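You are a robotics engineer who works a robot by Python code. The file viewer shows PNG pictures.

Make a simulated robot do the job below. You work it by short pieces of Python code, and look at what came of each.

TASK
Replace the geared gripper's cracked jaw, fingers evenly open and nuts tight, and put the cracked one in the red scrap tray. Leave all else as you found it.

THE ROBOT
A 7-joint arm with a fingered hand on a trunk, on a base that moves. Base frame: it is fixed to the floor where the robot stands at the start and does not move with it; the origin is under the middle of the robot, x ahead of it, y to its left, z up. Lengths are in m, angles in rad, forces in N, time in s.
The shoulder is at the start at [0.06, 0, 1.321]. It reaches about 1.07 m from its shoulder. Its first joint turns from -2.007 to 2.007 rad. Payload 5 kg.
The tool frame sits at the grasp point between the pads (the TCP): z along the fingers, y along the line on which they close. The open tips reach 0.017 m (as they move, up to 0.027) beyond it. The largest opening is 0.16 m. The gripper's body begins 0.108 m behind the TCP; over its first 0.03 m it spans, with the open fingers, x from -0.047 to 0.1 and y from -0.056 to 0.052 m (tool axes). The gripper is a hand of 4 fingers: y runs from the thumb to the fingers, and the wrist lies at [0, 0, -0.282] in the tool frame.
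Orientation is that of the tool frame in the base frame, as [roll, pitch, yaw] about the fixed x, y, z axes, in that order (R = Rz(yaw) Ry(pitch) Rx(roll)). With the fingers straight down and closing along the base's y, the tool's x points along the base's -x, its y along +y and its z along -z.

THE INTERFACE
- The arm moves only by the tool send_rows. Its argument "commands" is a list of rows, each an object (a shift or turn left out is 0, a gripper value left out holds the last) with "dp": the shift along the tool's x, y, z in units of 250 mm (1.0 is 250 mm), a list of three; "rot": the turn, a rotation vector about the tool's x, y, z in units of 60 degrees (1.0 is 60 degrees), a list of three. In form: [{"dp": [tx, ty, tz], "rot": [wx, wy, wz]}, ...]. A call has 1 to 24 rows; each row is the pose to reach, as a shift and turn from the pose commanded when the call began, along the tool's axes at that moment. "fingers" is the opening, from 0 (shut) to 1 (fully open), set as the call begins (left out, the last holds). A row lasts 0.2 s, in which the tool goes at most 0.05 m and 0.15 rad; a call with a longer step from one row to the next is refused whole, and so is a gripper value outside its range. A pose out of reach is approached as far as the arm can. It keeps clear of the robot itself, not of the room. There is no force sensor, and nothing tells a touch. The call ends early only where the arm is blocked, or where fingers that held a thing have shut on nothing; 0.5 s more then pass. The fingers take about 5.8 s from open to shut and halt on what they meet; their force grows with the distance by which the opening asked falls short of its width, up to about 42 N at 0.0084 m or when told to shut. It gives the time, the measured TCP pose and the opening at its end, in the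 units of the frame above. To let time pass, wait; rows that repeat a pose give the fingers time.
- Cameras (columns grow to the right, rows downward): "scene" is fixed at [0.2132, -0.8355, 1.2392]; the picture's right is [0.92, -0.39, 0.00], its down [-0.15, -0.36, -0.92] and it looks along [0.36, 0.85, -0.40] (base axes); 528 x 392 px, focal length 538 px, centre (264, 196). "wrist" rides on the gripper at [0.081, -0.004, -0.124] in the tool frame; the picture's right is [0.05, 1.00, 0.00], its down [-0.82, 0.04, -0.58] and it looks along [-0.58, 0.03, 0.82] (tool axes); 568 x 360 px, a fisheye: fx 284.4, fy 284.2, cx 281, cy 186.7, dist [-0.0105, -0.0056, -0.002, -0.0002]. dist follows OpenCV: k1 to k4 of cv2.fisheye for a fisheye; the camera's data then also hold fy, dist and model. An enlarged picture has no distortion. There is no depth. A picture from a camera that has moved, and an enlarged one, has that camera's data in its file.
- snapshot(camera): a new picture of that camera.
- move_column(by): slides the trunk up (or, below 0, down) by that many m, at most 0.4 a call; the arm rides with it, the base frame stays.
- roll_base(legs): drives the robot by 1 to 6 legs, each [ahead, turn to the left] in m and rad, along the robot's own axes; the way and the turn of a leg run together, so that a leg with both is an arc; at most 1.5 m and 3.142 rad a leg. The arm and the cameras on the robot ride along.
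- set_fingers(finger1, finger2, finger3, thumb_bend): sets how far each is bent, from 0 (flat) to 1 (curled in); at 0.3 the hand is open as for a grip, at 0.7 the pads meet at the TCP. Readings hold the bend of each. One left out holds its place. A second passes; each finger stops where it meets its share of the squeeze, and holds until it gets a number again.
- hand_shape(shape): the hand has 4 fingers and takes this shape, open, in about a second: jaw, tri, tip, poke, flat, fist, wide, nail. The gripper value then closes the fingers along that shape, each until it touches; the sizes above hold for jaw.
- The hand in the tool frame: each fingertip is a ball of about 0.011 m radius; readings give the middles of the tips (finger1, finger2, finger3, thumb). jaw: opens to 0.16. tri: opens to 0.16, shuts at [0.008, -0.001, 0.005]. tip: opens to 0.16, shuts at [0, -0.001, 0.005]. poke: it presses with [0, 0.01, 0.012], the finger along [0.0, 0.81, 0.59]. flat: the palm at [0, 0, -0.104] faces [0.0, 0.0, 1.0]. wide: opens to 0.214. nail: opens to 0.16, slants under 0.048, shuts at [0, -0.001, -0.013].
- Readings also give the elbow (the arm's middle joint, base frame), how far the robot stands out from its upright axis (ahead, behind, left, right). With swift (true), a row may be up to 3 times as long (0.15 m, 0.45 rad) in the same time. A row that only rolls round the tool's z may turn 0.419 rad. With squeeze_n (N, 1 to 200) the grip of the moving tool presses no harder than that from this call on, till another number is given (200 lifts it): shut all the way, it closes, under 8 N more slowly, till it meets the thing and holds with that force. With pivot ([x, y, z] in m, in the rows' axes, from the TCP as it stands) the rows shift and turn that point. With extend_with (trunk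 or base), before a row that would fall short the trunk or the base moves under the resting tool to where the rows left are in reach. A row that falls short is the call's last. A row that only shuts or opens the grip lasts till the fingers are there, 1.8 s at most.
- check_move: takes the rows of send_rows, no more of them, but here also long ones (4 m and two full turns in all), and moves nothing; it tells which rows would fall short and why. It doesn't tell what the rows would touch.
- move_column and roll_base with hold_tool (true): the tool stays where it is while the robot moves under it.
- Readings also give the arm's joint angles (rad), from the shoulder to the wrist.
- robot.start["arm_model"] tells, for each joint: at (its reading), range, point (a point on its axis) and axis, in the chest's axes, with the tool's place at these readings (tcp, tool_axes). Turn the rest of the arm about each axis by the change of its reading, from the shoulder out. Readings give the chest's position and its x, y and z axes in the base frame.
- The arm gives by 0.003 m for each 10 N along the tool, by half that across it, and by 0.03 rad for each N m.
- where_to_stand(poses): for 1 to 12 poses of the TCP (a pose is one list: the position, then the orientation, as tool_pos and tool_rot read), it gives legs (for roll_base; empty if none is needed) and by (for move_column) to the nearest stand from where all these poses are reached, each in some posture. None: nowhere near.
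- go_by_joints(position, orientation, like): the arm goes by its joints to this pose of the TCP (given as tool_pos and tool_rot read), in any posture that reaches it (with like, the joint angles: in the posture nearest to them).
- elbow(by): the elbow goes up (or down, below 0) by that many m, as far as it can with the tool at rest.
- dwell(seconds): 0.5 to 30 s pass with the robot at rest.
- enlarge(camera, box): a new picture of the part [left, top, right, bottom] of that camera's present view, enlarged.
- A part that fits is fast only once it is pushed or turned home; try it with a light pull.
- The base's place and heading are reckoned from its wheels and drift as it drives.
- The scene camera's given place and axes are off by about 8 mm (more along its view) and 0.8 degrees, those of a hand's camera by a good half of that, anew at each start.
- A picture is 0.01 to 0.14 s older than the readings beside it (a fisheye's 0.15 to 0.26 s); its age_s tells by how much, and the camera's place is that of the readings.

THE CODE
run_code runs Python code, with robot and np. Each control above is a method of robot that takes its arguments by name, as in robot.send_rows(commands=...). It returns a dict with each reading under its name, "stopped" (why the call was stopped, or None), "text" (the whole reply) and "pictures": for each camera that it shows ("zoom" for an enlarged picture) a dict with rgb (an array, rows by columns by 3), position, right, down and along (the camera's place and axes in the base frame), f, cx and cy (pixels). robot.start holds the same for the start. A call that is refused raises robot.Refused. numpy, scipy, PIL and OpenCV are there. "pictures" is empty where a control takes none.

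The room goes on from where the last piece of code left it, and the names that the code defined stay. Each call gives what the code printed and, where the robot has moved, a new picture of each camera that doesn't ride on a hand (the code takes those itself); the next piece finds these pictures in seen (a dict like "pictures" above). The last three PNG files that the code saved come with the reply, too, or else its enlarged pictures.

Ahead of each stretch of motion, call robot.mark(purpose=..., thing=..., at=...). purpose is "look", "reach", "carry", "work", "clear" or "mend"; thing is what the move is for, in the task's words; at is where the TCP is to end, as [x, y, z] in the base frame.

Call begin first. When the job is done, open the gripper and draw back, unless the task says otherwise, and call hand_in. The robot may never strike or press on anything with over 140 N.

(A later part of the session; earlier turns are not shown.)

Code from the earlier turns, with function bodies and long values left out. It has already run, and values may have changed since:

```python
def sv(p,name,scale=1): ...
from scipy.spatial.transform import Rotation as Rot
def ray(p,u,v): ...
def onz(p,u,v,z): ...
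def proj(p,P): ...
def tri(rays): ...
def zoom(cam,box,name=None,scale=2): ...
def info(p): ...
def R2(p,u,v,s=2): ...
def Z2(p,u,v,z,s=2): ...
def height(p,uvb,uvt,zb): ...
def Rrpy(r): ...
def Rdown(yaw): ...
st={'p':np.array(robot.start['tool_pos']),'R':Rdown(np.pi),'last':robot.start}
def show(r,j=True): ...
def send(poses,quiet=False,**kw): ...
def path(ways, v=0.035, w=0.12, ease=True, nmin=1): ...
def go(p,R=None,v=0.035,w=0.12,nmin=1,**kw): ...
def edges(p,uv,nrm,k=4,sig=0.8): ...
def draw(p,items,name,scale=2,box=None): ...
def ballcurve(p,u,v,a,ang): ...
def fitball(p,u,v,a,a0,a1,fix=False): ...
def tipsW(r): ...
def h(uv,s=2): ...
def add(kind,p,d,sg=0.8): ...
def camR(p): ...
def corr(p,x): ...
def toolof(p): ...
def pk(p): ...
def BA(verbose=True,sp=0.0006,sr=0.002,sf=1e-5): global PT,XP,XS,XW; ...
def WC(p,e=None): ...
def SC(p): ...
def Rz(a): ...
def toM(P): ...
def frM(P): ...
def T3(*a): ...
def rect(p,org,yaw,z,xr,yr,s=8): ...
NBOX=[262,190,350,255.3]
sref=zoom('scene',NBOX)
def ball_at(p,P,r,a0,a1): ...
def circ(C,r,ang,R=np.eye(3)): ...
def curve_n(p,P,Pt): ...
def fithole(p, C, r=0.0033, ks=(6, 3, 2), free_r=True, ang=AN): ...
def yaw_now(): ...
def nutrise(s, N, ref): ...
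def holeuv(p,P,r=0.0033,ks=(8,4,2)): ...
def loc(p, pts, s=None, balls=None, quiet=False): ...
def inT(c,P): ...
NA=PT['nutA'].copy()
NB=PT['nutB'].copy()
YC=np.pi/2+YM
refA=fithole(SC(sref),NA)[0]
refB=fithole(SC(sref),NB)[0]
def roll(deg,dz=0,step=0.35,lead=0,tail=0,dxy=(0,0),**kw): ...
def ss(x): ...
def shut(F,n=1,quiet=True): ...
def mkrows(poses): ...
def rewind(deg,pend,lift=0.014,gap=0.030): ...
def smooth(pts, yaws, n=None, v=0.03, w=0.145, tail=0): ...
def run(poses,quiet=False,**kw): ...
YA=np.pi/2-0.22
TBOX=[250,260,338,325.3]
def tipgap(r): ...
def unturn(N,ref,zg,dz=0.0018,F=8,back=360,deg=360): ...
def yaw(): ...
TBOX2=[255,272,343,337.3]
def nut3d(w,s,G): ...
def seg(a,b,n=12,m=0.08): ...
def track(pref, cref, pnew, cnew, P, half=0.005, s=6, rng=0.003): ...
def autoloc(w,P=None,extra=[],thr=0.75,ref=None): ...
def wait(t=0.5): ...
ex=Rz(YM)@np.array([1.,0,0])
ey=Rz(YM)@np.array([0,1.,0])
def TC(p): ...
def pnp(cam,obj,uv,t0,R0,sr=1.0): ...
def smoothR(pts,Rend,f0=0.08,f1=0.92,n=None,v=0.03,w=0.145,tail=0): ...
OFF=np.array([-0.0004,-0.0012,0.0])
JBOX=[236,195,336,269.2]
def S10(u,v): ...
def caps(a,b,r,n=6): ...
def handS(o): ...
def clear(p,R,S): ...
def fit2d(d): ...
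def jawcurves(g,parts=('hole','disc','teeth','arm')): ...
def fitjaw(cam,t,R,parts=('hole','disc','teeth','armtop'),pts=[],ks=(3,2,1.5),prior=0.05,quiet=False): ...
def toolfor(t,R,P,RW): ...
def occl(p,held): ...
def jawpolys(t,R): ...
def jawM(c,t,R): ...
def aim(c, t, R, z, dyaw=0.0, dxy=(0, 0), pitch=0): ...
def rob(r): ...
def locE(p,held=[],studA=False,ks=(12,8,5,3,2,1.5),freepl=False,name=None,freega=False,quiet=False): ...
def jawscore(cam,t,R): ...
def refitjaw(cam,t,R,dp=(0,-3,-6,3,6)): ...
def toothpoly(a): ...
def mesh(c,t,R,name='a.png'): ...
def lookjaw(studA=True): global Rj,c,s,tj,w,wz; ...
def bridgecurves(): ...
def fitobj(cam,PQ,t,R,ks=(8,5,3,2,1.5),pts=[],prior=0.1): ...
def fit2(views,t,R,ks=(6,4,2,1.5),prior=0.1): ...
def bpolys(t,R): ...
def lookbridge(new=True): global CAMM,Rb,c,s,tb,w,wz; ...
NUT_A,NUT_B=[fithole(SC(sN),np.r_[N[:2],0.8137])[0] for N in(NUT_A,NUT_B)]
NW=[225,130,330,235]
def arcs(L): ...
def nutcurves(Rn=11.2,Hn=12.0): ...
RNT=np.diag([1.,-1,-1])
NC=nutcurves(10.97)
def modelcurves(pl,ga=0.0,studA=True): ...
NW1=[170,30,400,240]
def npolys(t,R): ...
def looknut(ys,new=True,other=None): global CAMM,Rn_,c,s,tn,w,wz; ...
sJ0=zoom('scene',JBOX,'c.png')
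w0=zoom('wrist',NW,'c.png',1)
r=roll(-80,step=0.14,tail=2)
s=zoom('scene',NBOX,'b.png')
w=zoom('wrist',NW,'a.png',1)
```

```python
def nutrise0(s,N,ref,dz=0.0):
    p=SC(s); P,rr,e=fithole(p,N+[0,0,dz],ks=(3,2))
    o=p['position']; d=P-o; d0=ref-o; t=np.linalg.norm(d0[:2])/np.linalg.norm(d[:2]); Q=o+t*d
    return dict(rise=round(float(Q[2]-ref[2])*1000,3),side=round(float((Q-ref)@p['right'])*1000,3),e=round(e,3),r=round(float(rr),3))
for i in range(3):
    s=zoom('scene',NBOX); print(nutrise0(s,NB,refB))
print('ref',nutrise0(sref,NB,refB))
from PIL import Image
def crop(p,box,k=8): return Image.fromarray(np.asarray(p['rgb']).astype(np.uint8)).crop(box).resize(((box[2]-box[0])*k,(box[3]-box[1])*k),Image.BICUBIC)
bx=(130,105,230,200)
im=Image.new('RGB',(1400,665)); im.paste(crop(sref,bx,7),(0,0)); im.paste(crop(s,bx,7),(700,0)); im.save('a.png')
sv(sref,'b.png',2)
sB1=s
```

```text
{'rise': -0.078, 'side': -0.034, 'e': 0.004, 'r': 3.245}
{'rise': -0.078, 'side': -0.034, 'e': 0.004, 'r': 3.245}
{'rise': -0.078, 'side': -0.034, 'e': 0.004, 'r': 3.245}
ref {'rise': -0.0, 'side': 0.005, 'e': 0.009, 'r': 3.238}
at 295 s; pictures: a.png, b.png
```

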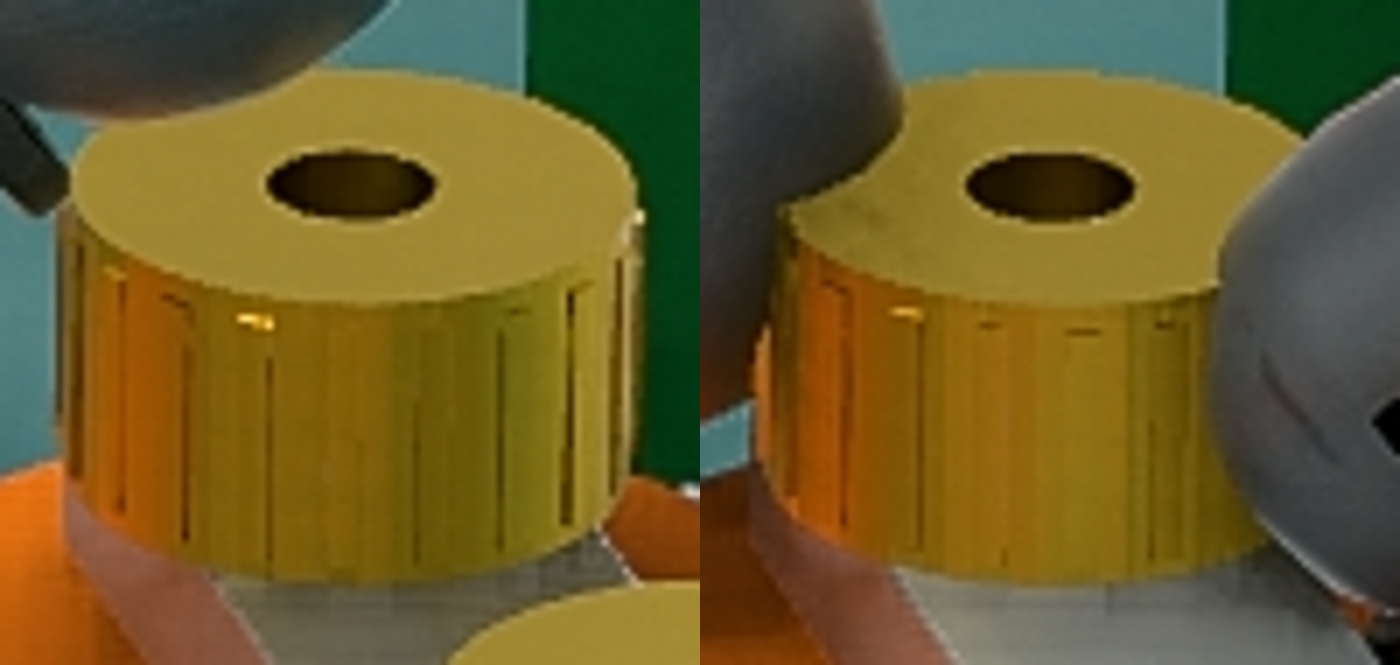

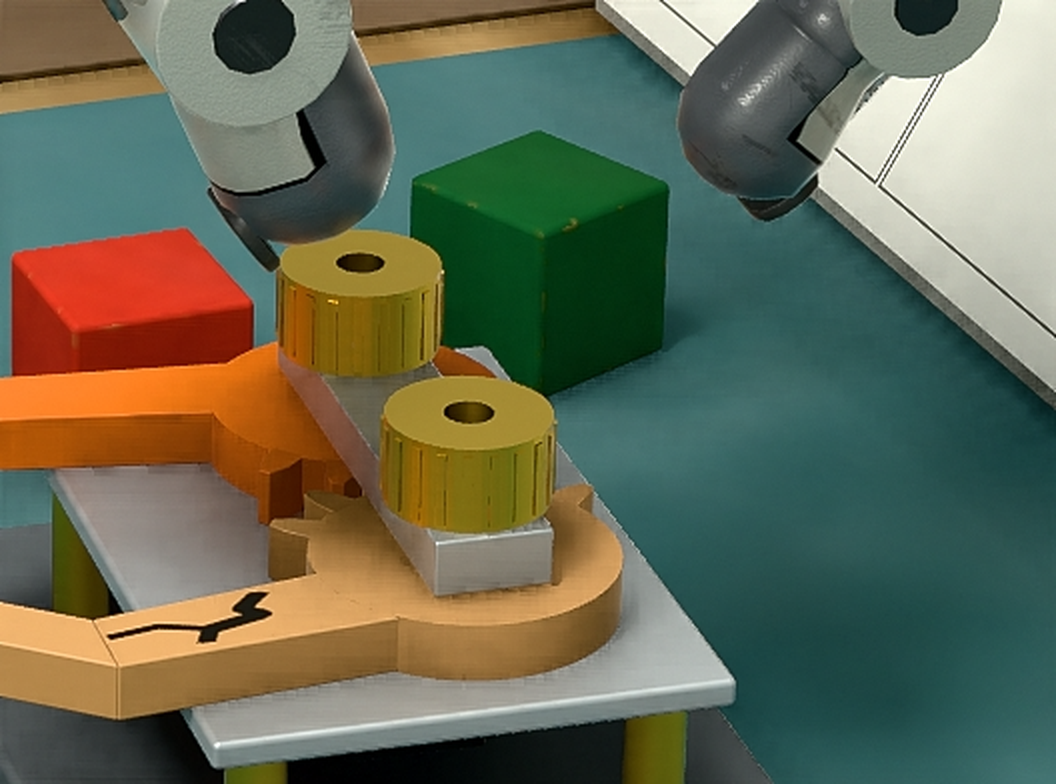

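```python
from scipy.ndimage import map_coordinates
def unwrap_nut(cam,t,R,a0,a1,z0=-0.0125,z1=0.001,rad=0.0112,da=0.25,nz=60):
    A=np.radians(np.arange(a0,a1,da)); Z=np.linspace(z1,z0,nz)
    P=np.array([[rad*np.cos(a),rad*np.sin(a),z] for z in Z for a in A])@R.T+t
    uv=proj(cam,P); img=np.asarray(cam['rgb']).astype(float)
    return np.stack([map_coordinates(img[...,c],[uv[:,1],uv[:,0]],order=3) for c in range(3)],-1).reshape(len(Z),len(A),3).clip(0,255)
sJ1=zoom('scene',JBOX)
cs=SC(sJ1); d=cs['position']-NB; az=np.degrees(np.arctan2(d[1],d[0]))
rows=[unwrap_nut(SC(p),refB,np.eye(3),az-70,az+70) for p in (sJ0,sJ1,sB1,sref)]
for ww in (w0,w):
    t_,R_,a_,b_=fitobj(TC(ww),NC,np.array([0,-0.0007,0.0015]),RNT); print((t_*1000).round(2),a_,b_)
    c_=TC(ww); d=RNT.T@(c_['position']-t_); az2=np.degrees(np.arctan2(d[1],d[0]))
    u=unwrap_nut(c_,t_,RNT,az2-70,az2+70); rows.append((u*1.6).clip(0,255))
Image.fromarray(np.vstack(rows).astype(np.uint8)).resize((1120,720),Image.BICUBIC).save('a.png')
for u in rows[:4]:
    g=u[:, 300:440].mean((1,2)); gg=np.abs(np.diff(g)); 
    for lo,hi in ((0,10),(50,59)):
        k=gg[lo:hi]; print(round(float((k**2*np.arange(lo,hi)).sum()/(k**2).sum())*13.5/59,3),end=' ')
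    print()
```

```text
[ 0.31 -0.13  1.28] 101 105
[ 0.06 -0.2   1.58] 100 108
0.649 12.722 
0.862 12.899 
0.944 12.913 
0.783 12.957
at 295 s; pictures: a.png
```

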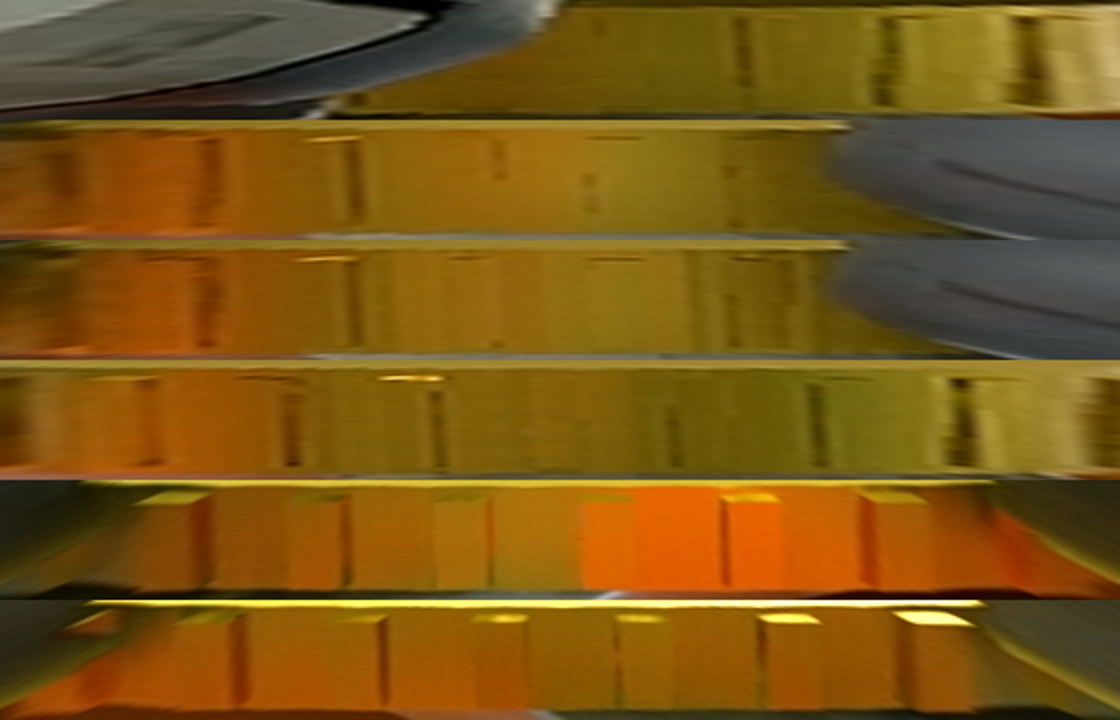

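```python
robot.mark(purpose="work",thing="far nut",at=[float(x) for x in (NB+[0,0,0.0025])])
r=roll(45,step=0.3,lead=2,fingers=0.030/0.16,quiet=True)
r=shut(22,quiet=False)
w0=zoom('wrist',NW)
s0_=zoom('scene',NBOX); print(nutrise0(s0_,NB,refB))
r=roll(-45,step=0.14,tail=2)
s=zoom('scene',NBOX,'b.png'); print(nutrise0(s,NB,refB), yaw())
w=zoom('wrist',NW)
def knurl(ss,ws,ref,name='a.png'):
    cs=SC(ss[0]); d=cs['position']-ref; az=np.degrees(np.arctan2(d[1],d[0]))
    rows=[unwrap_nut(SC(p),ref,np.eye(3),az-70,az+70) for p in ss]
    for ww in ws:
        t_,R_,a_,b_=fitobj(TC(ww),NC,np.array([0,-0.0007,0.0015]),RNT)
        c_=TC(ww); d=RNT.T@(c_['position']-t_); az2=np.degrees(np.arctan2(d[1],d[0]))
        rows.append((unwrap_nut(c_,t_,RNT,az2-70,az2+70)*1.6).clip(0,255))
    Image.fromarray(np.vstack(rows).astype(np.uint8)).resize((1120,120*len(rows)),Image.BICUBIC).save(name)
knurl([sB1,s0_,s],[w0,w],refB)
sB2=s
```

```text
t 298.9 pos [0.5589, -0.1129, 0.8755] rot [3.14, -0.001, 1.508] gap 0.0173 stop None cmd [ 0.5598 -0.1147  0.8762]
  tips [[0.0296, 0.1126, -0.0063], [-0.0002, 0.0181, 0.0051], [-0.0298, 0.1111, -0.0041], [0.0003, -0.0193, 0.0023]] 
  q [0.005, 0.977, -0.262, 1.834, 0.461, 0.468, -0.752]
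{'rise': -0.085, 'side': -0.04, 'e': 0.01, 'r': 3.246}
t 300.9 pos [0.5595, -0.113, 0.8767] rot [3.139, -0.002, 0.733] gap 0.0167 stop None cmd [ 0.5598 -0.1147  0.8762]
  tips [[0.0306, 0.0957, 0.0041], [-0.0002, 0.0181, 0.0051], [-0.03, 0.0946, 0.0042], [0.0003, -0.0193, 0.0023]] 
  q [-0.127, 1.016, -0.421, 1.834, 0.712, 0.555, -0.201]
{'rise': -0.136, 'side': -0.017, 'e': 0.047, 'r': 3.251} 0.7259061642848208
at 301 s; pictures: scene, b.png, a.png
```

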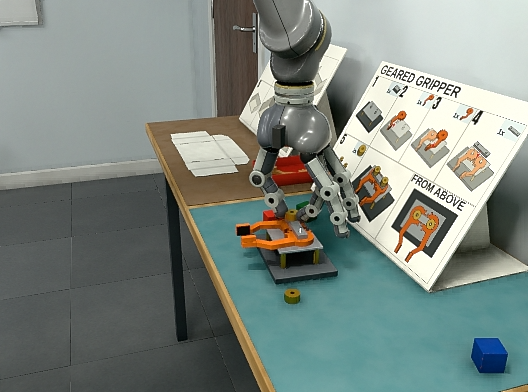

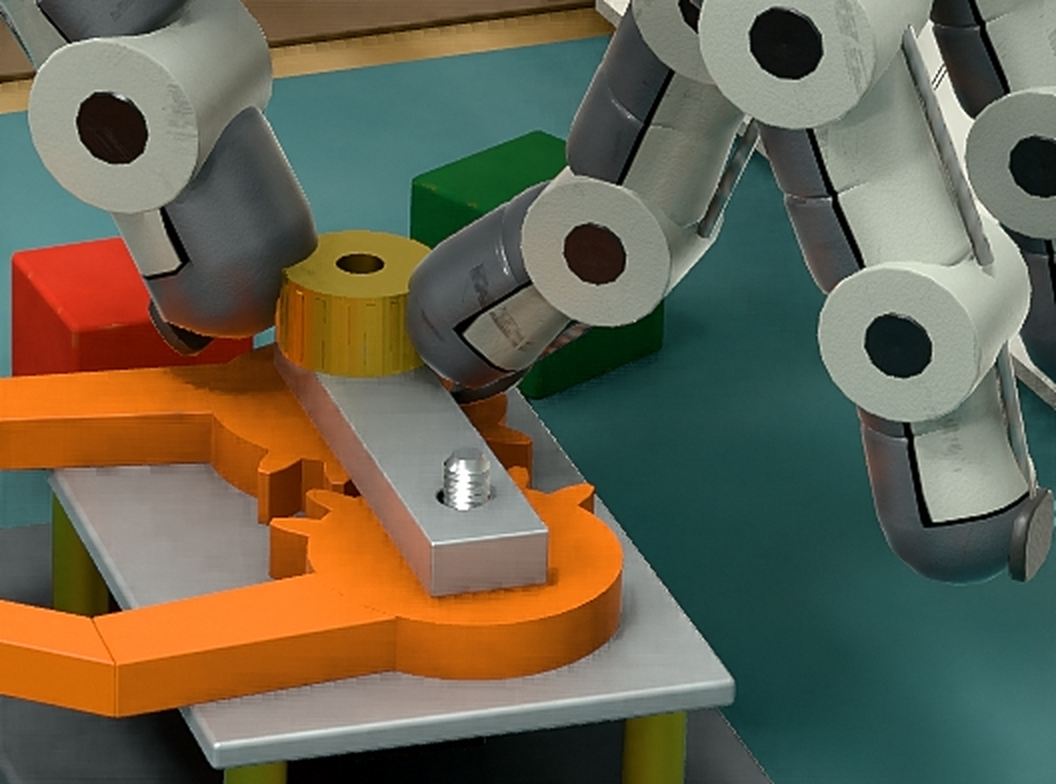

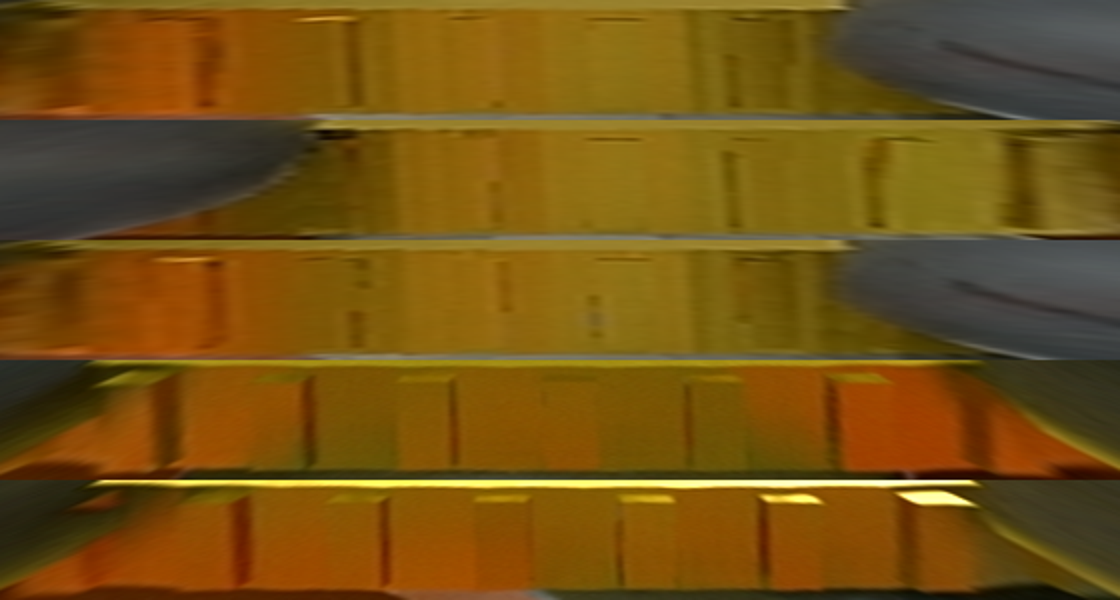

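```python
print(TBOX,TBOX2,NUT_A, YA if 'YA' in globals() else None)
s=zoom('scene',TBOX,'a.png',2)
P,rr,e=fithole(SC(s),NUT_A,ks=(8,4,2)); print(P.round(4),rr,e, proj(SC(s),NUT_A), proj(SC(s),P))
```

```text
[250, 260, 338, 325.3] [255, 272, 343, 337.3] [ 0.49817555 -0.24623863  0.8137    ] 1.3507963267948966
[ 0.4982 -0.2462  0.8137] 3.2901619016894204 0.00902756958196978 [[253.61749713 196.71499186]] [[253.56484236 196.68133217]]
at 301 s; pictures: a.png
```

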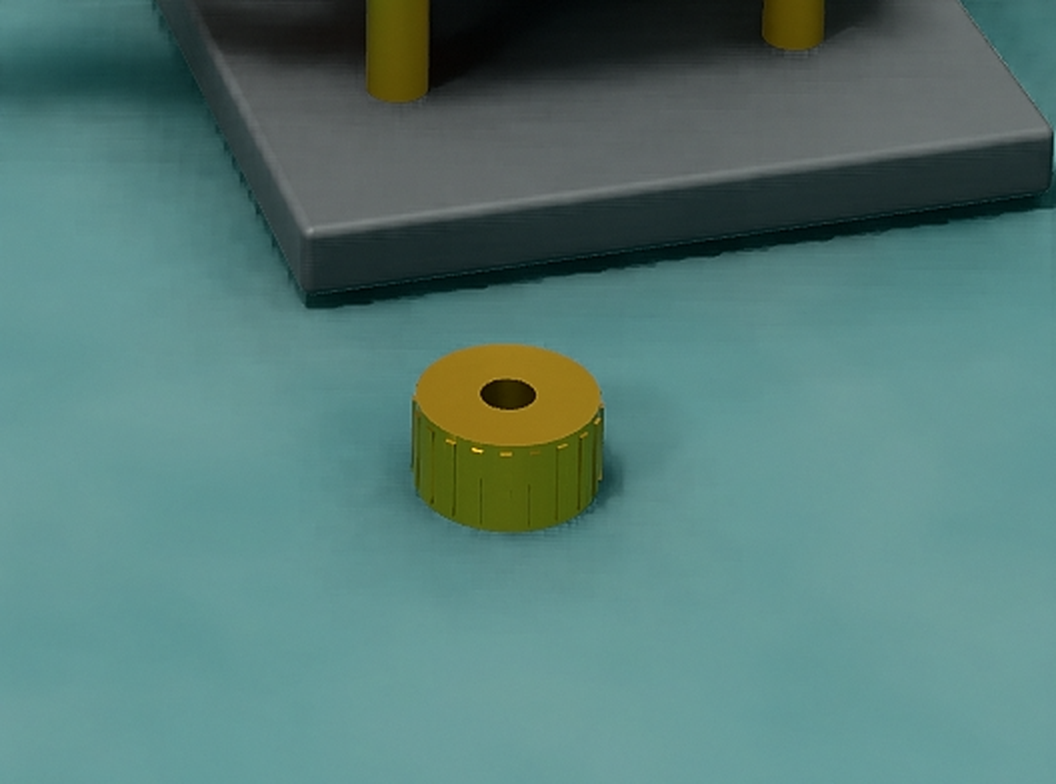

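```python
pe=NUT_A+OFF+[0,0,0.011]
robot.mark(purpose="reach",thing="near nut",at=[float(x) for x in NUT_A+[0,0,0.005]])
ps=smooth([st['p']+[0,0,0.06],[0.515,-0.225,0.95],pe+[0,0,0.085],pe],(YA-yaw(),0.1,0.8),tail=2)
print(np.array([p for p,_ in ps]).round(3))
r=run([(st['p'],st['R'])]*2+ps,fingers=0.031/0.16)
w=zoom('wrist',NW,'a.png',1); s=zoom('scene',TBOX,'b.png',2)
Q=nut3d(w,s,NUT_A)
s=zoom('scene',NBOX,'c.png'); print(nutrise0(s,NB,refB))
```

```text
[[ 0.56  -0.115  0.884]
 [ 0.556 -0.124  0.902]
 [ 0.549 -0.141  0.917]
 [ 0.539 -0.163  0.925]
 [ 0.529 -0.187  0.926]
 [ 0.519 -0.208  0.92 ]
 [ 0.51  -0.225  0.908]
 [ 0.504 -0.238  0.889]
 [ 0.499 -0.245  0.863]
 [ 0.498 -0.247  0.835]
 [ 0.498 -0.247  0.825]
 [ 0.498 -0.247  0.825]
 [ 0.498 -0.247  0.825]]
t 304.9 pos [0.4976, -0.2454, 0.8248] rot [3.138, -0.004, 1.352] gap 0.0307 stop None cmd [ 0.4978 -0.2474  0.8247]
  tips [[0.0301, 0.124, -0.0151], [0.0008, 0.0264, 0.0057], [-0.0293, 0.1231, -0.014], [-0.0006, -0.0278, 0.0038]] 
  q [0.339, 1.077, -0.204, 1.806, 0.52, 0.372, -0.897]
r 3.33 3.28 P [ 0.4975 -0.2457  0.8134] miss 1.61 in tool [-0.9   1.09 11.82]
{'rise': 0.14, 'side': 0.15, 'e': 0.321, 'r': 4.052}
at 305 s; pictures: scene, a.png, b.png, c.png
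```

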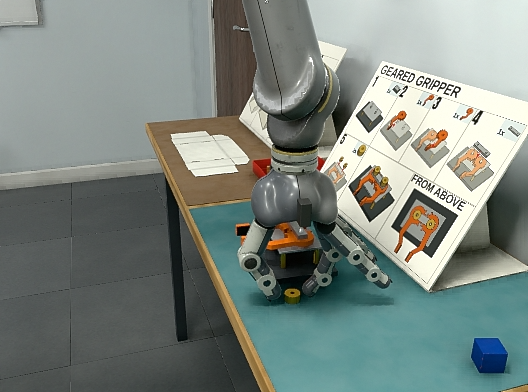

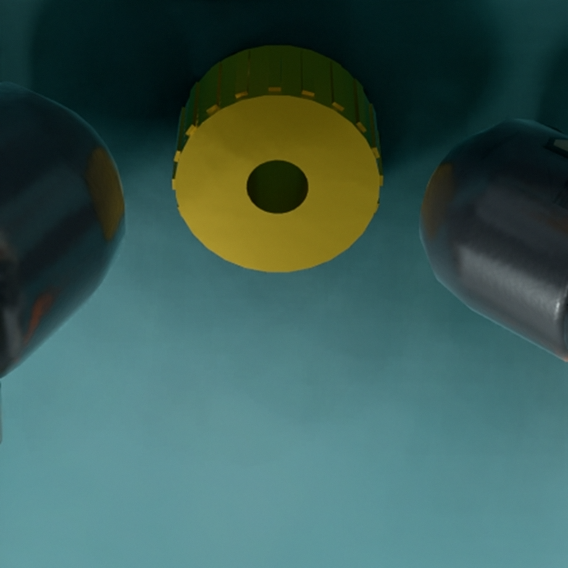

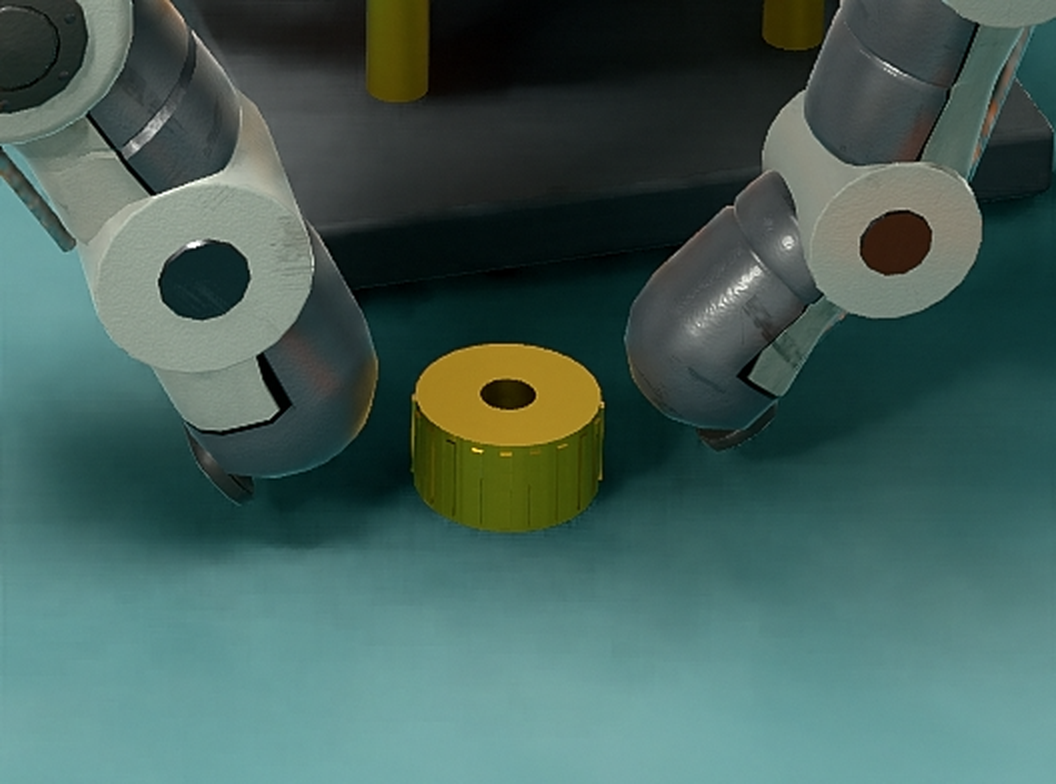

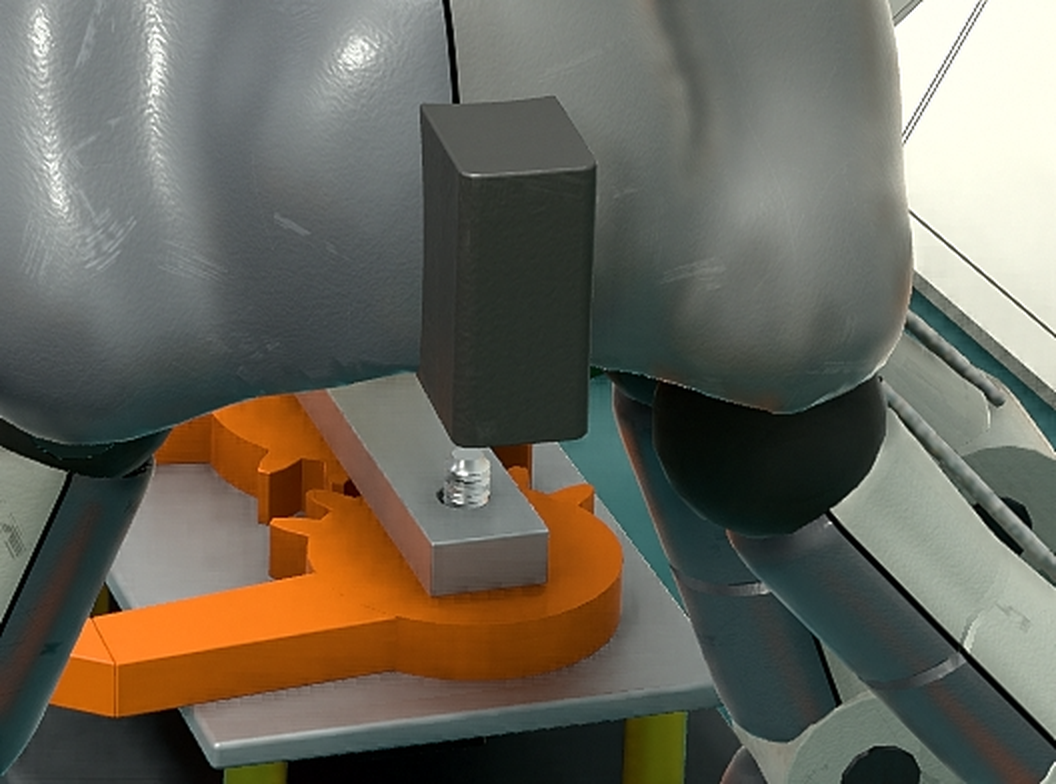

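```python
t_,R_,a_,b_=fitobj(TC(w),NC,np.array([-0.0005,0.0005,0.0115]),RNT); print((t_*1000).round(2),a_,b_)
d=np.array([t_[0]-0.0001,t_[1]+0.0009,t_[2]-0.0057])
assert np.abs(d[:2]).max()<0.003 and 0.004<d[2]<0.008
r=go(st['p']+st['R']@d,nmin=3)
r=shut(8,quiet=False)
w=zoom('wrist',NW); t_,R_,a_,b_=fitobj(TC(w),NC,np.array([0,-0.001,0.006]),RNT); print((t_*1000).round(2),np.degrees(R_[:2,2]).round(2),a_,b_)
sv(w,'a.png',1); s=zoom('scene',TBOX,'b.png',2)
```

```text
[-0.22  0.29 10.97] 106 108
t 305.8 pos [0.5002, -0.2467, 0.8203] rot [3.139, -0.004, 1.349] gap 0.0311 stop None cmd [ 0.4989 -0.248   0.8194]
  tips [[0.0301, 0.124, -0.0151], [0.0008, 0.0264, 0.0057], [-0.0293, 0.1231, -0.014], [-0.0006, -0.0278, 0.0038]] 
  q [0.339, 1.091, -0.204, 1.791, 0.518, 0.374, -0.895]
t 307.3 pos [0.4998, -0.2468, 0.8201] rot [-3.14, -0.002, 1.35] gap 0.0176 stop None cmd [ 0.4989 -0.248   0.8194]
  tips [[0.0304, 0.112, -0.0054], [-0.0001, 0.017, 0.005], [-0.0303, 0.1099, -0.0034], [0.0, -0.0222, 0.0035]] 
  q [0.337, 1.093, -0.206, 1.791, 0.517, 0.379, -0.894]
[ 0.63 -1.71  5.71] [ 0.37 -2.16] 105 108
at 307 s; pictures: scene, a.png, b.png
```

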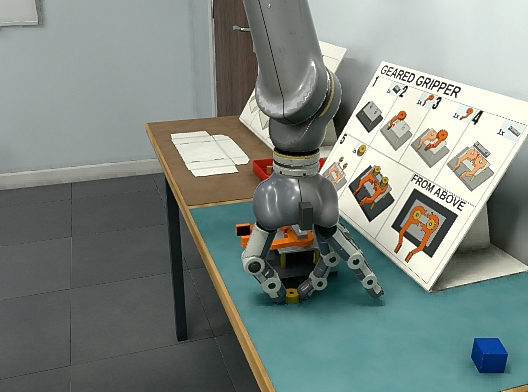

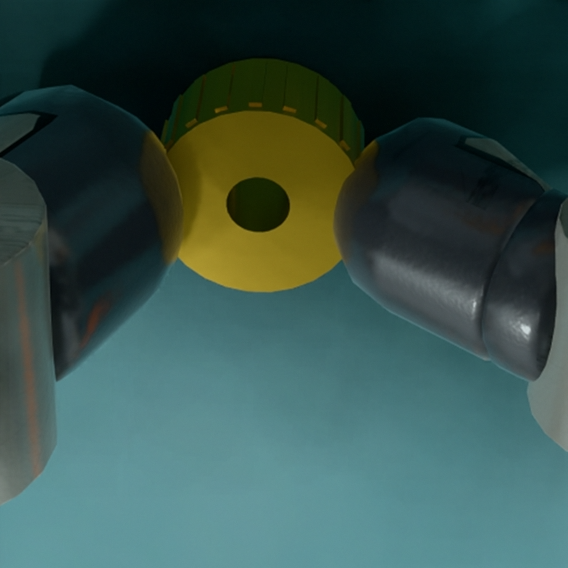

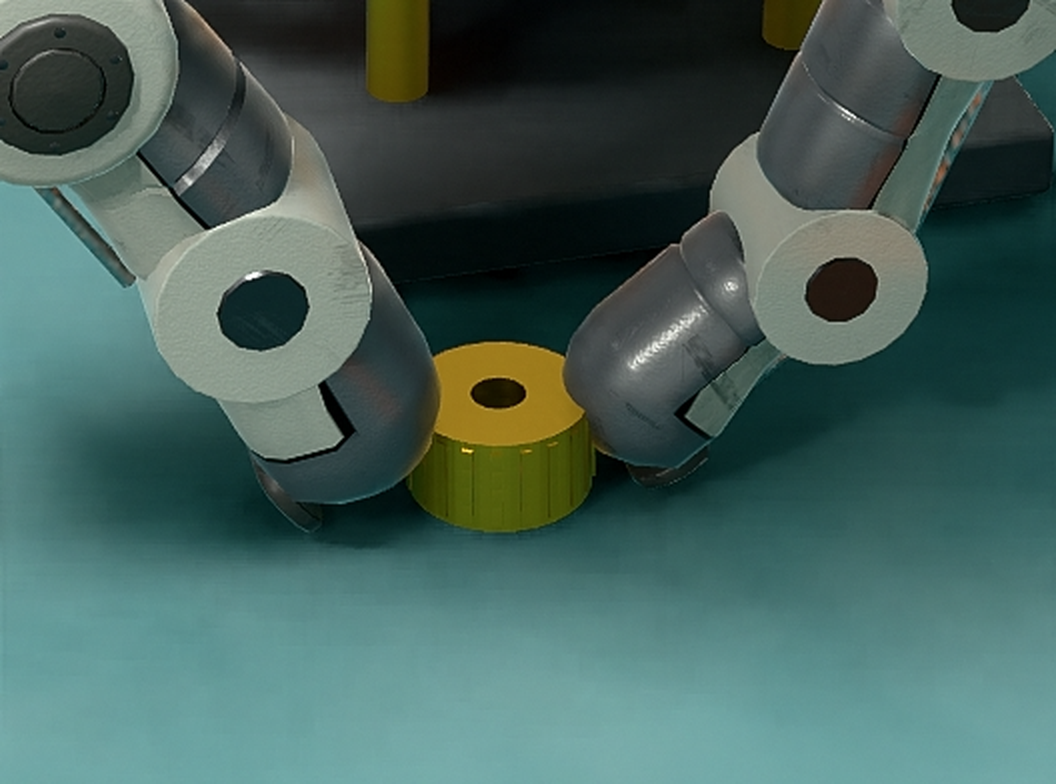

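```python
Rh=Rdown(4.09); nb=t_+np.array([0,0,0.012])
pe=frM([0,0,17.5])-Rh@nb+OFF
robot.mark(purpose="carry",thing="near nut",at=[float(x) for x in NA+[0,0,0.010]])
p0=st['p'].copy(); R0=st['R'].copy()
r=send([(p0+[0,0,z],R0) for z in (0.004,0.011,0.019,0.027)])
w=zoom('wrist',NW); t_,R_,a_,b_=fitobj(TC(w),NC,t_,RNT); print((t_*1000).round(2),np.degrees(R_[:2,2]).round(2),a_,b_)
assert a_>80 and t_[2]<0.008 and np.abs(R_[:2,2]).max()<0.12
nb=t_+R_@np.array([0,0,-0.012]); pe=frM([0,0,17.5])-Rh@nb+OFF
ps=smooth([st['p']+[0,0,0.10],[0.52,-0.21,0.94],pe+[0,0,0.04],pe],(4.09-yaw(),0.12,0.95),tail=2)
print(len(ps)); print(np.array([list(p)+[Rot.from_matrix(R).as_euler('xyz')[2]] for p,R in ps]).round(3)[::2])
r=run(ps)
tn,Rn_=t_,R_
e=looknut(0,other=NB)
```

```text
t 308.6 pos [0.5004, -0.247, 0.8449] rot [3.138, -0.003, 1.351] gap 0.0176 stop None cmd [ 0.4989 -0.248   0.8464]
  tips [[0.0309, 0.0937, 0.0051], [-0.0001, 0.017, 0.005], [-0.0301, 0.0948, 0.004], [0.0, -0.0222, 0.0035]] 
  q [0.325, 1.031, -0.222, 1.829, 0.497, 0.401, -0.892]
[ 0.52 -1.53  5.92] [ 0.52 -2.38] 99 108
27
[[ 0.499 -0.248  0.849  1.351]
 [ 0.499 -0.247  0.867  1.351]
 [ 0.501 -0.243  0.893  1.519]
 [ 0.506 -0.236  0.911  1.806]
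 [ 0.511 -0.227  0.923  2.093]
 [ 0.518 -0.216  0.928  2.38 ]
 [ 0.525 -0.204  0.93   2.667]
 [ 0.533 -0.191  0.927  2.954]
 [ 0.54  -0.18   0.922 -3.043]
 [ 0.546 -0.171  0.914 -2.756]
 [ 0.55  -0.164  0.903 -2.469]
 [ 0.552 -0.161  0.893 -2.217]
 [ 0.552 -0.161  0.889 -2.193]
 [ 0.552 -0.161  0.889 -2.193]]
t 314.5 pos [0.5515, -0.1588, 0.8912] rot [3.139, -0.004, -2.189] gap 0.0176 stop None cmd [ 0.5521 -0.1612  0.889 ]
  tips [[0.0309, 0.0937, 0.0051], [-0.0001, 0.017, 0.005], [-0.0301, 0.0948, 0.004], [0.0, -0.0222, 0.0035]] 
  q [0.489, 0.942, 0.213, 1.829, -0.562, 0.485, -2.602]
wrist only [ 0.61 -1.53  5.74] tilt [ 0.46 -2.28] 99 108
tool-cmd [ 0.1   1.77 -0.52] e [ 0.0005  0.0001 -0.0008 -0.0008  0.0004  0.0013] inliers 176 / 184 ga 0.05
 wrist: top [-0.04  0.1   8.74] bottom [-0.46  0.38  8.75]
 both: top [-0.01  0.18  8.58] bottom [-0.43  0.48  8.6 ] 154 195 in hand [ 0.52 -1.52  5.9 ]
at 315 s; pictures: scene, a.png, b.png
```

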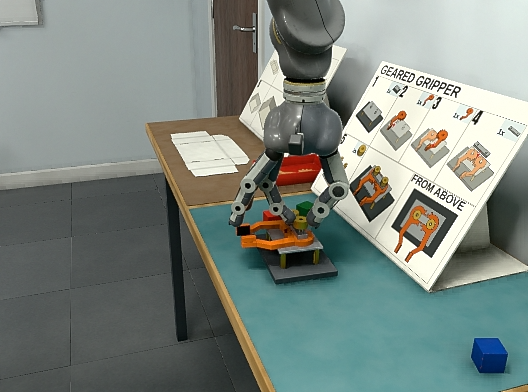

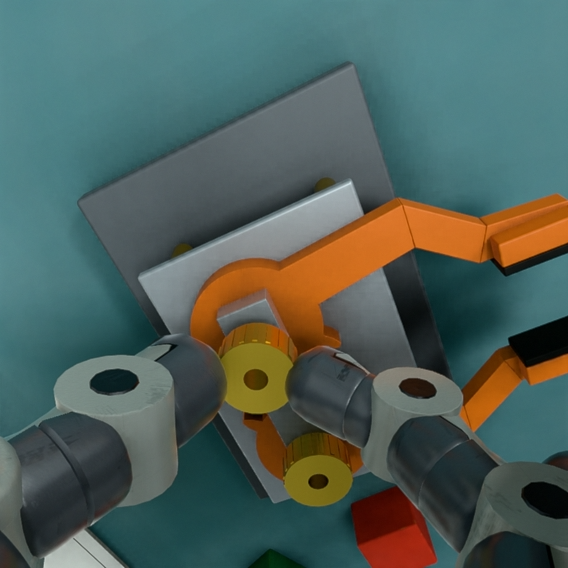

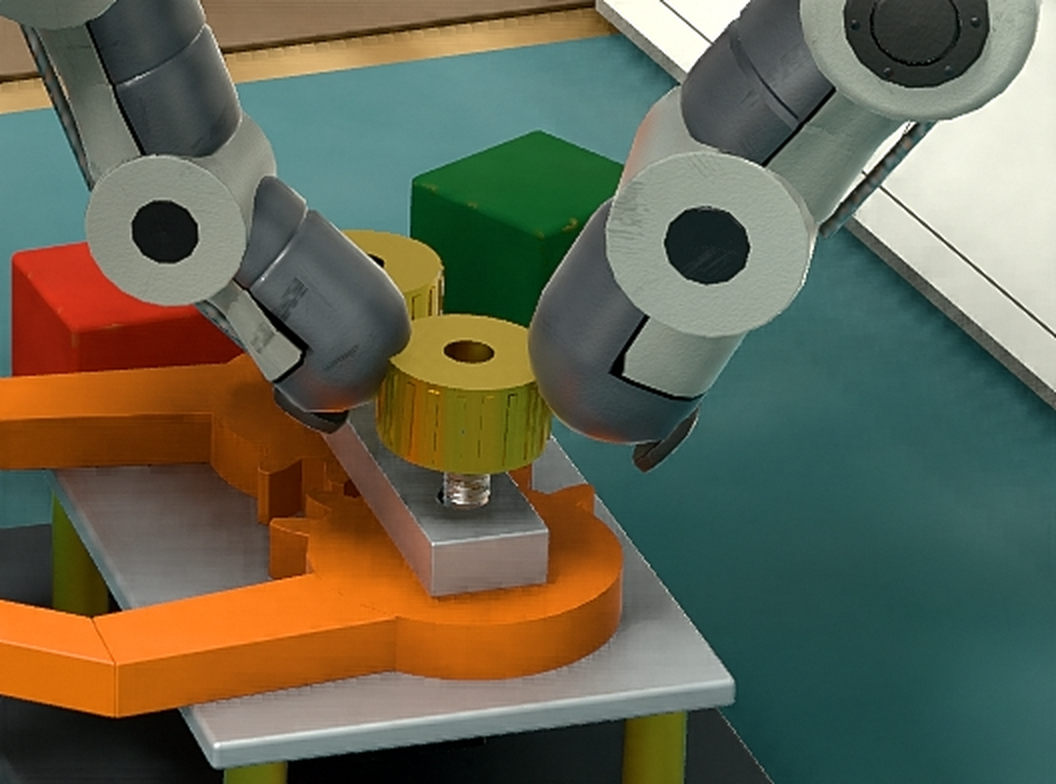

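```python
r=send([(st['p']+0.00035*ex-0.0004*ey+[0,0,-z],st['R']) for z in (0.001,0.0025,0.004,0.0052,0.0052)])
e=looknut(0,other=NB); print(nutrise0(s,NA,refA,0.004))
```

```text
t 315.7 pos [0.5524, -0.1607, 0.8849] rot [3.141, -0.004, -2.193] gap 0.0176 stop None cmd [ 0.5524 -0.1617  0.8838]
  tips [[0.0309, 0.0937, 0.0051], [-0.0001, 0.017, 0.005], [-0.0301, 0.0948, 0.004], [0.0001, -0.0208, 0.0031]] 
  q [0.489, 0.953, 0.209, 1.822, -0.564, 0.48, -2.599]
wrist only [-0.33 -1.4   6.07] tilt [ 2.28 -5.33] 102 107
tool-cmd [-0.01  0.79  0.74] e [ 0.0008 -0.0002 -0.001  -0.0006  0.0006  0.0012] inliers 179 / 182 ga 0.12
 wrist: top [ 0.66 -0.39  4.47] bottom [-0.15  0.52  4.53]
 both: top [ 0.68 -0.32  4.35] bottom [-0.13  0.6   4.41] 170 193 in hand [-0.4  -1.39  6.19]
{'rise': 4.364, 'side': 0.688, 'e': 0.559, 'r': 3.325}
at 316 s; pictures: scene, a.png, b.png
```

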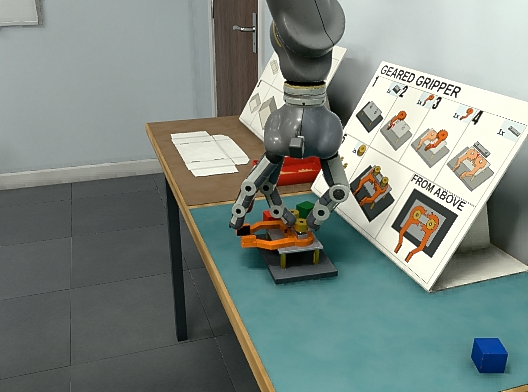

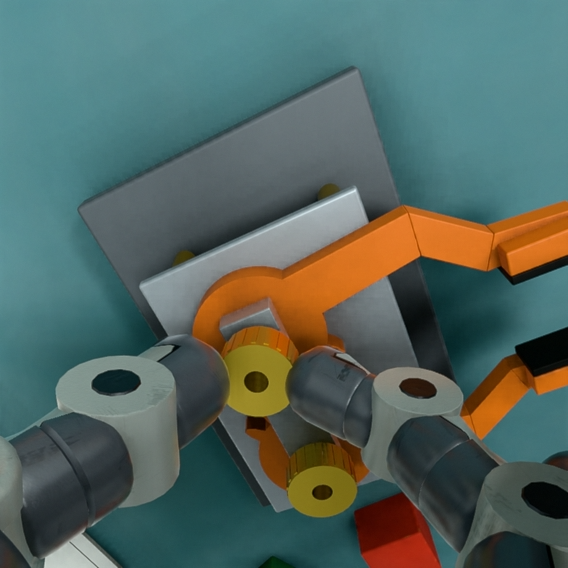

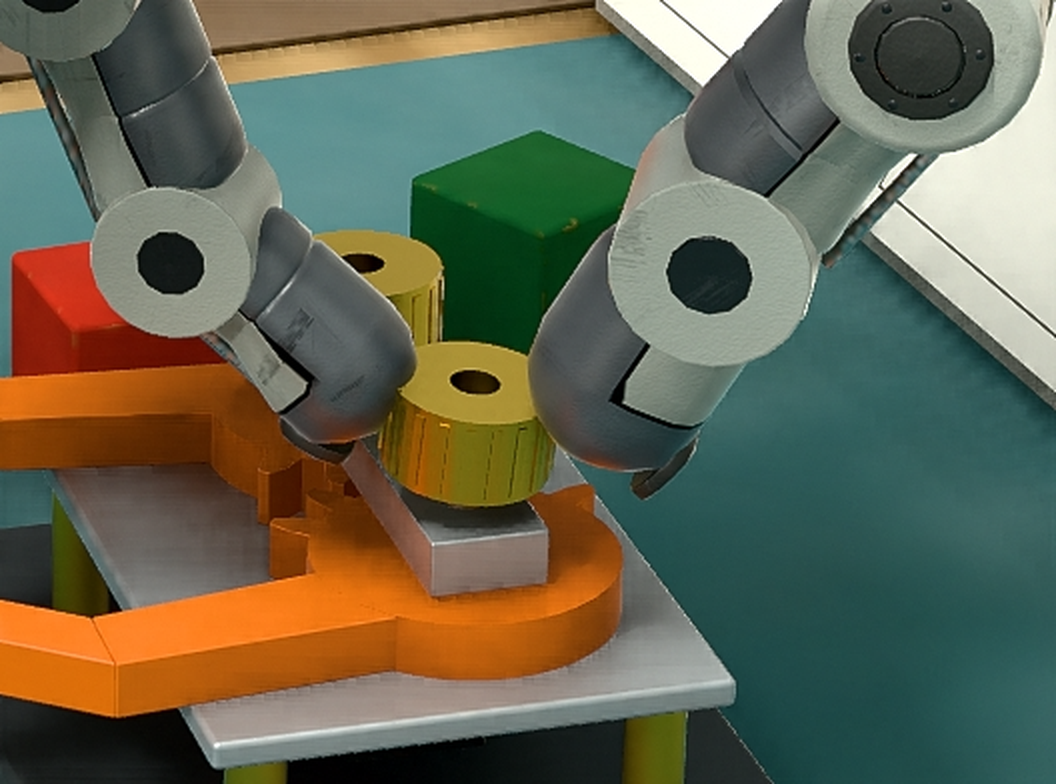

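```python
robot.mark(purpose="work",thing="near nut",at=[float(x) for x in NA+[0,0,0.0095]])
d=-0.0009*ex+0.0007*ey+np.array([0,0,-0.0002])
r=send([(st['p']+f*d,st['R']) for f in (0.5,1,1)])
e=looknut(0,other=NB); print(nutrise0(s,NA,refA,0.004))
```

```text
t 316.4 pos [0.5523, -0.1604, 0.8849] rot [3.141, -0.004, -2.193] gap 0.0176 stop None cmd [ 0.5516 -0.1608  0.8836]
  tips [[0.0309, 0.0937, 0.0051], [-0.0001, 0.017, 0.005], [-0.0301, 0.0948, 0.004], [0.0001, -0.0208, 0.0031]] 
  q [0.487, 0.951, 0.209, 1.824, -0.564, 0.478, -2.597]
wrist only [-0.36 -1.39  6.23] tilt [ 2.3  -5.33] 100 104
tool-cmd [ 0.77 -0.04  1.09] e [ 0.0009 -0.0004 -0.0009 -0.0007  0.0006  0.0009] inliers 180 / 182 ga 0.14
 wrist: top [ 0.66 -0.37  4.47] bottom [-0.14  0.54  4.53]
 both: top [ 0.68 -0.3   4.35] bottom [-0.12  0.61  4.41] 167 193 in hand [-0.43 -1.38  6.34]
{'rise': 4.375, 'side': 0.621, 'e': 0.503, 'r': 3.3}
at 316 s; pictures: scene, a.png, b.png
```

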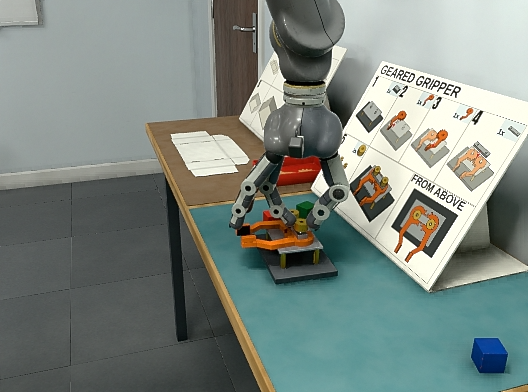

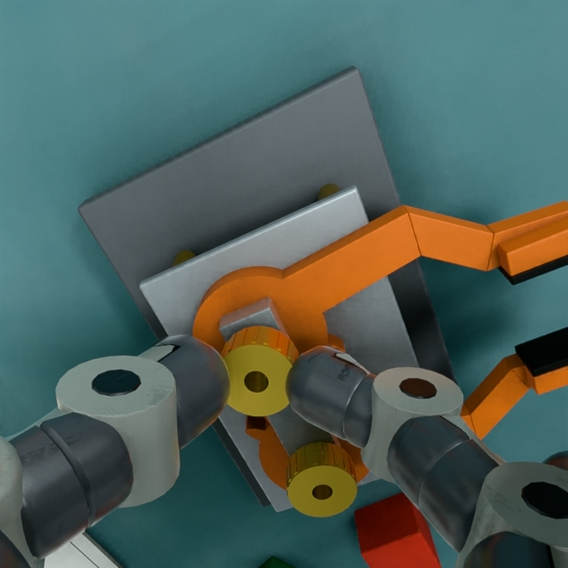

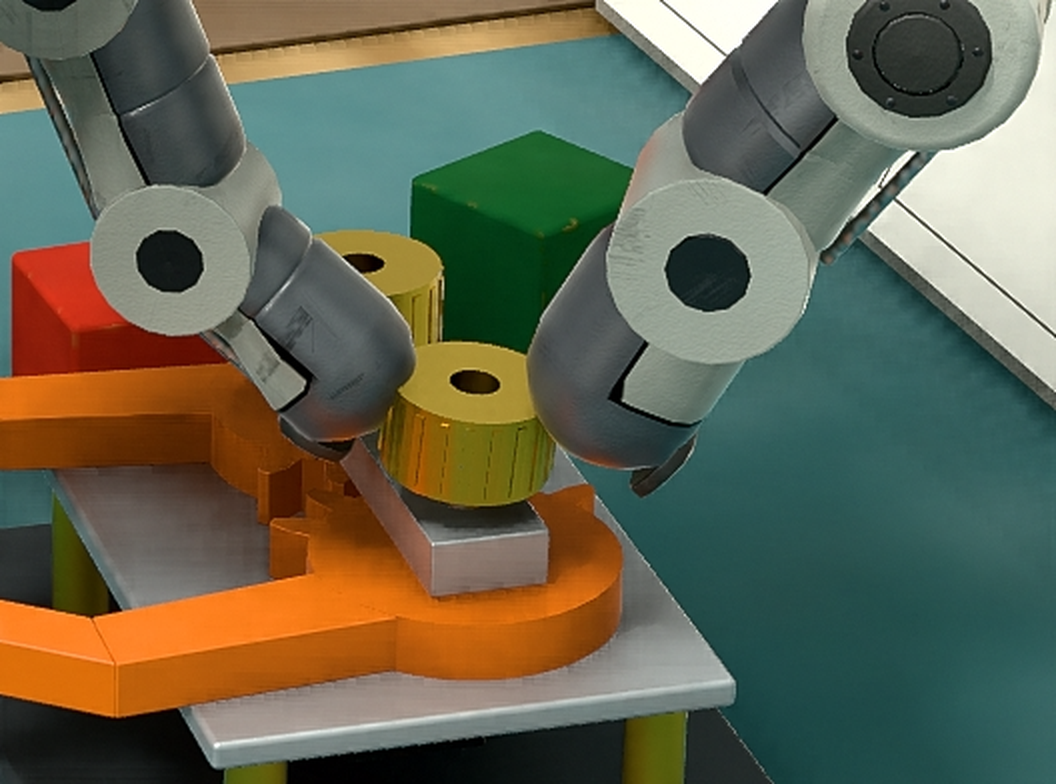

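```python
d=-0.0012*ex+0.0010*ey+np.array([0,0,-0.0003])
r=send([(st['p']+f*d,st['R']) for f in (0.5,1,1,1)])
e=looknut(0,other=NB); print(nutrise0(s,NA,refA,0.004))
```

```text
t 317.3 pos [0.5515, -0.1596, 0.8859] rot [-3.138, 0.0, -2.192] gap 0.0172 stop None cmd [ 0.5505 -0.1597  0.8833]
  tips [[0.0309, 0.0937, 0.0051], [-0.0001, 0.017, 0.005], [-0.0301, 0.0948, 0.004], [0.0001, -0.0208, 0.0031]] 
  q [0.483, 0.951, 0.206, 1.827, -0.564, 0.471, -2.592]
wrist only [-0.27 -1.21  6.48] tilt [ 0.28 -0.  ] 100 108
tool-cmd [ 1.51 -0.51  0.88] e [-0.0013 -0.0004 -0.0005 -0.0006  0.0006  0.0009] inliers 182 / 186 ga 0.06
 wrist: top [0.09 0.27 3.71] bottom [0.14 0.28 3.71]
 both: top [0.06 0.21 3.82] bottom [0.1  0.25 3.82] 173 196 in hand [-0.2  -1.21  6.37]
{'rise': 3.984, 'side': -0.028, 'e': 0.026, 'r': 3.263}
at 317 s; pictures: scene, a.png, b.png
```

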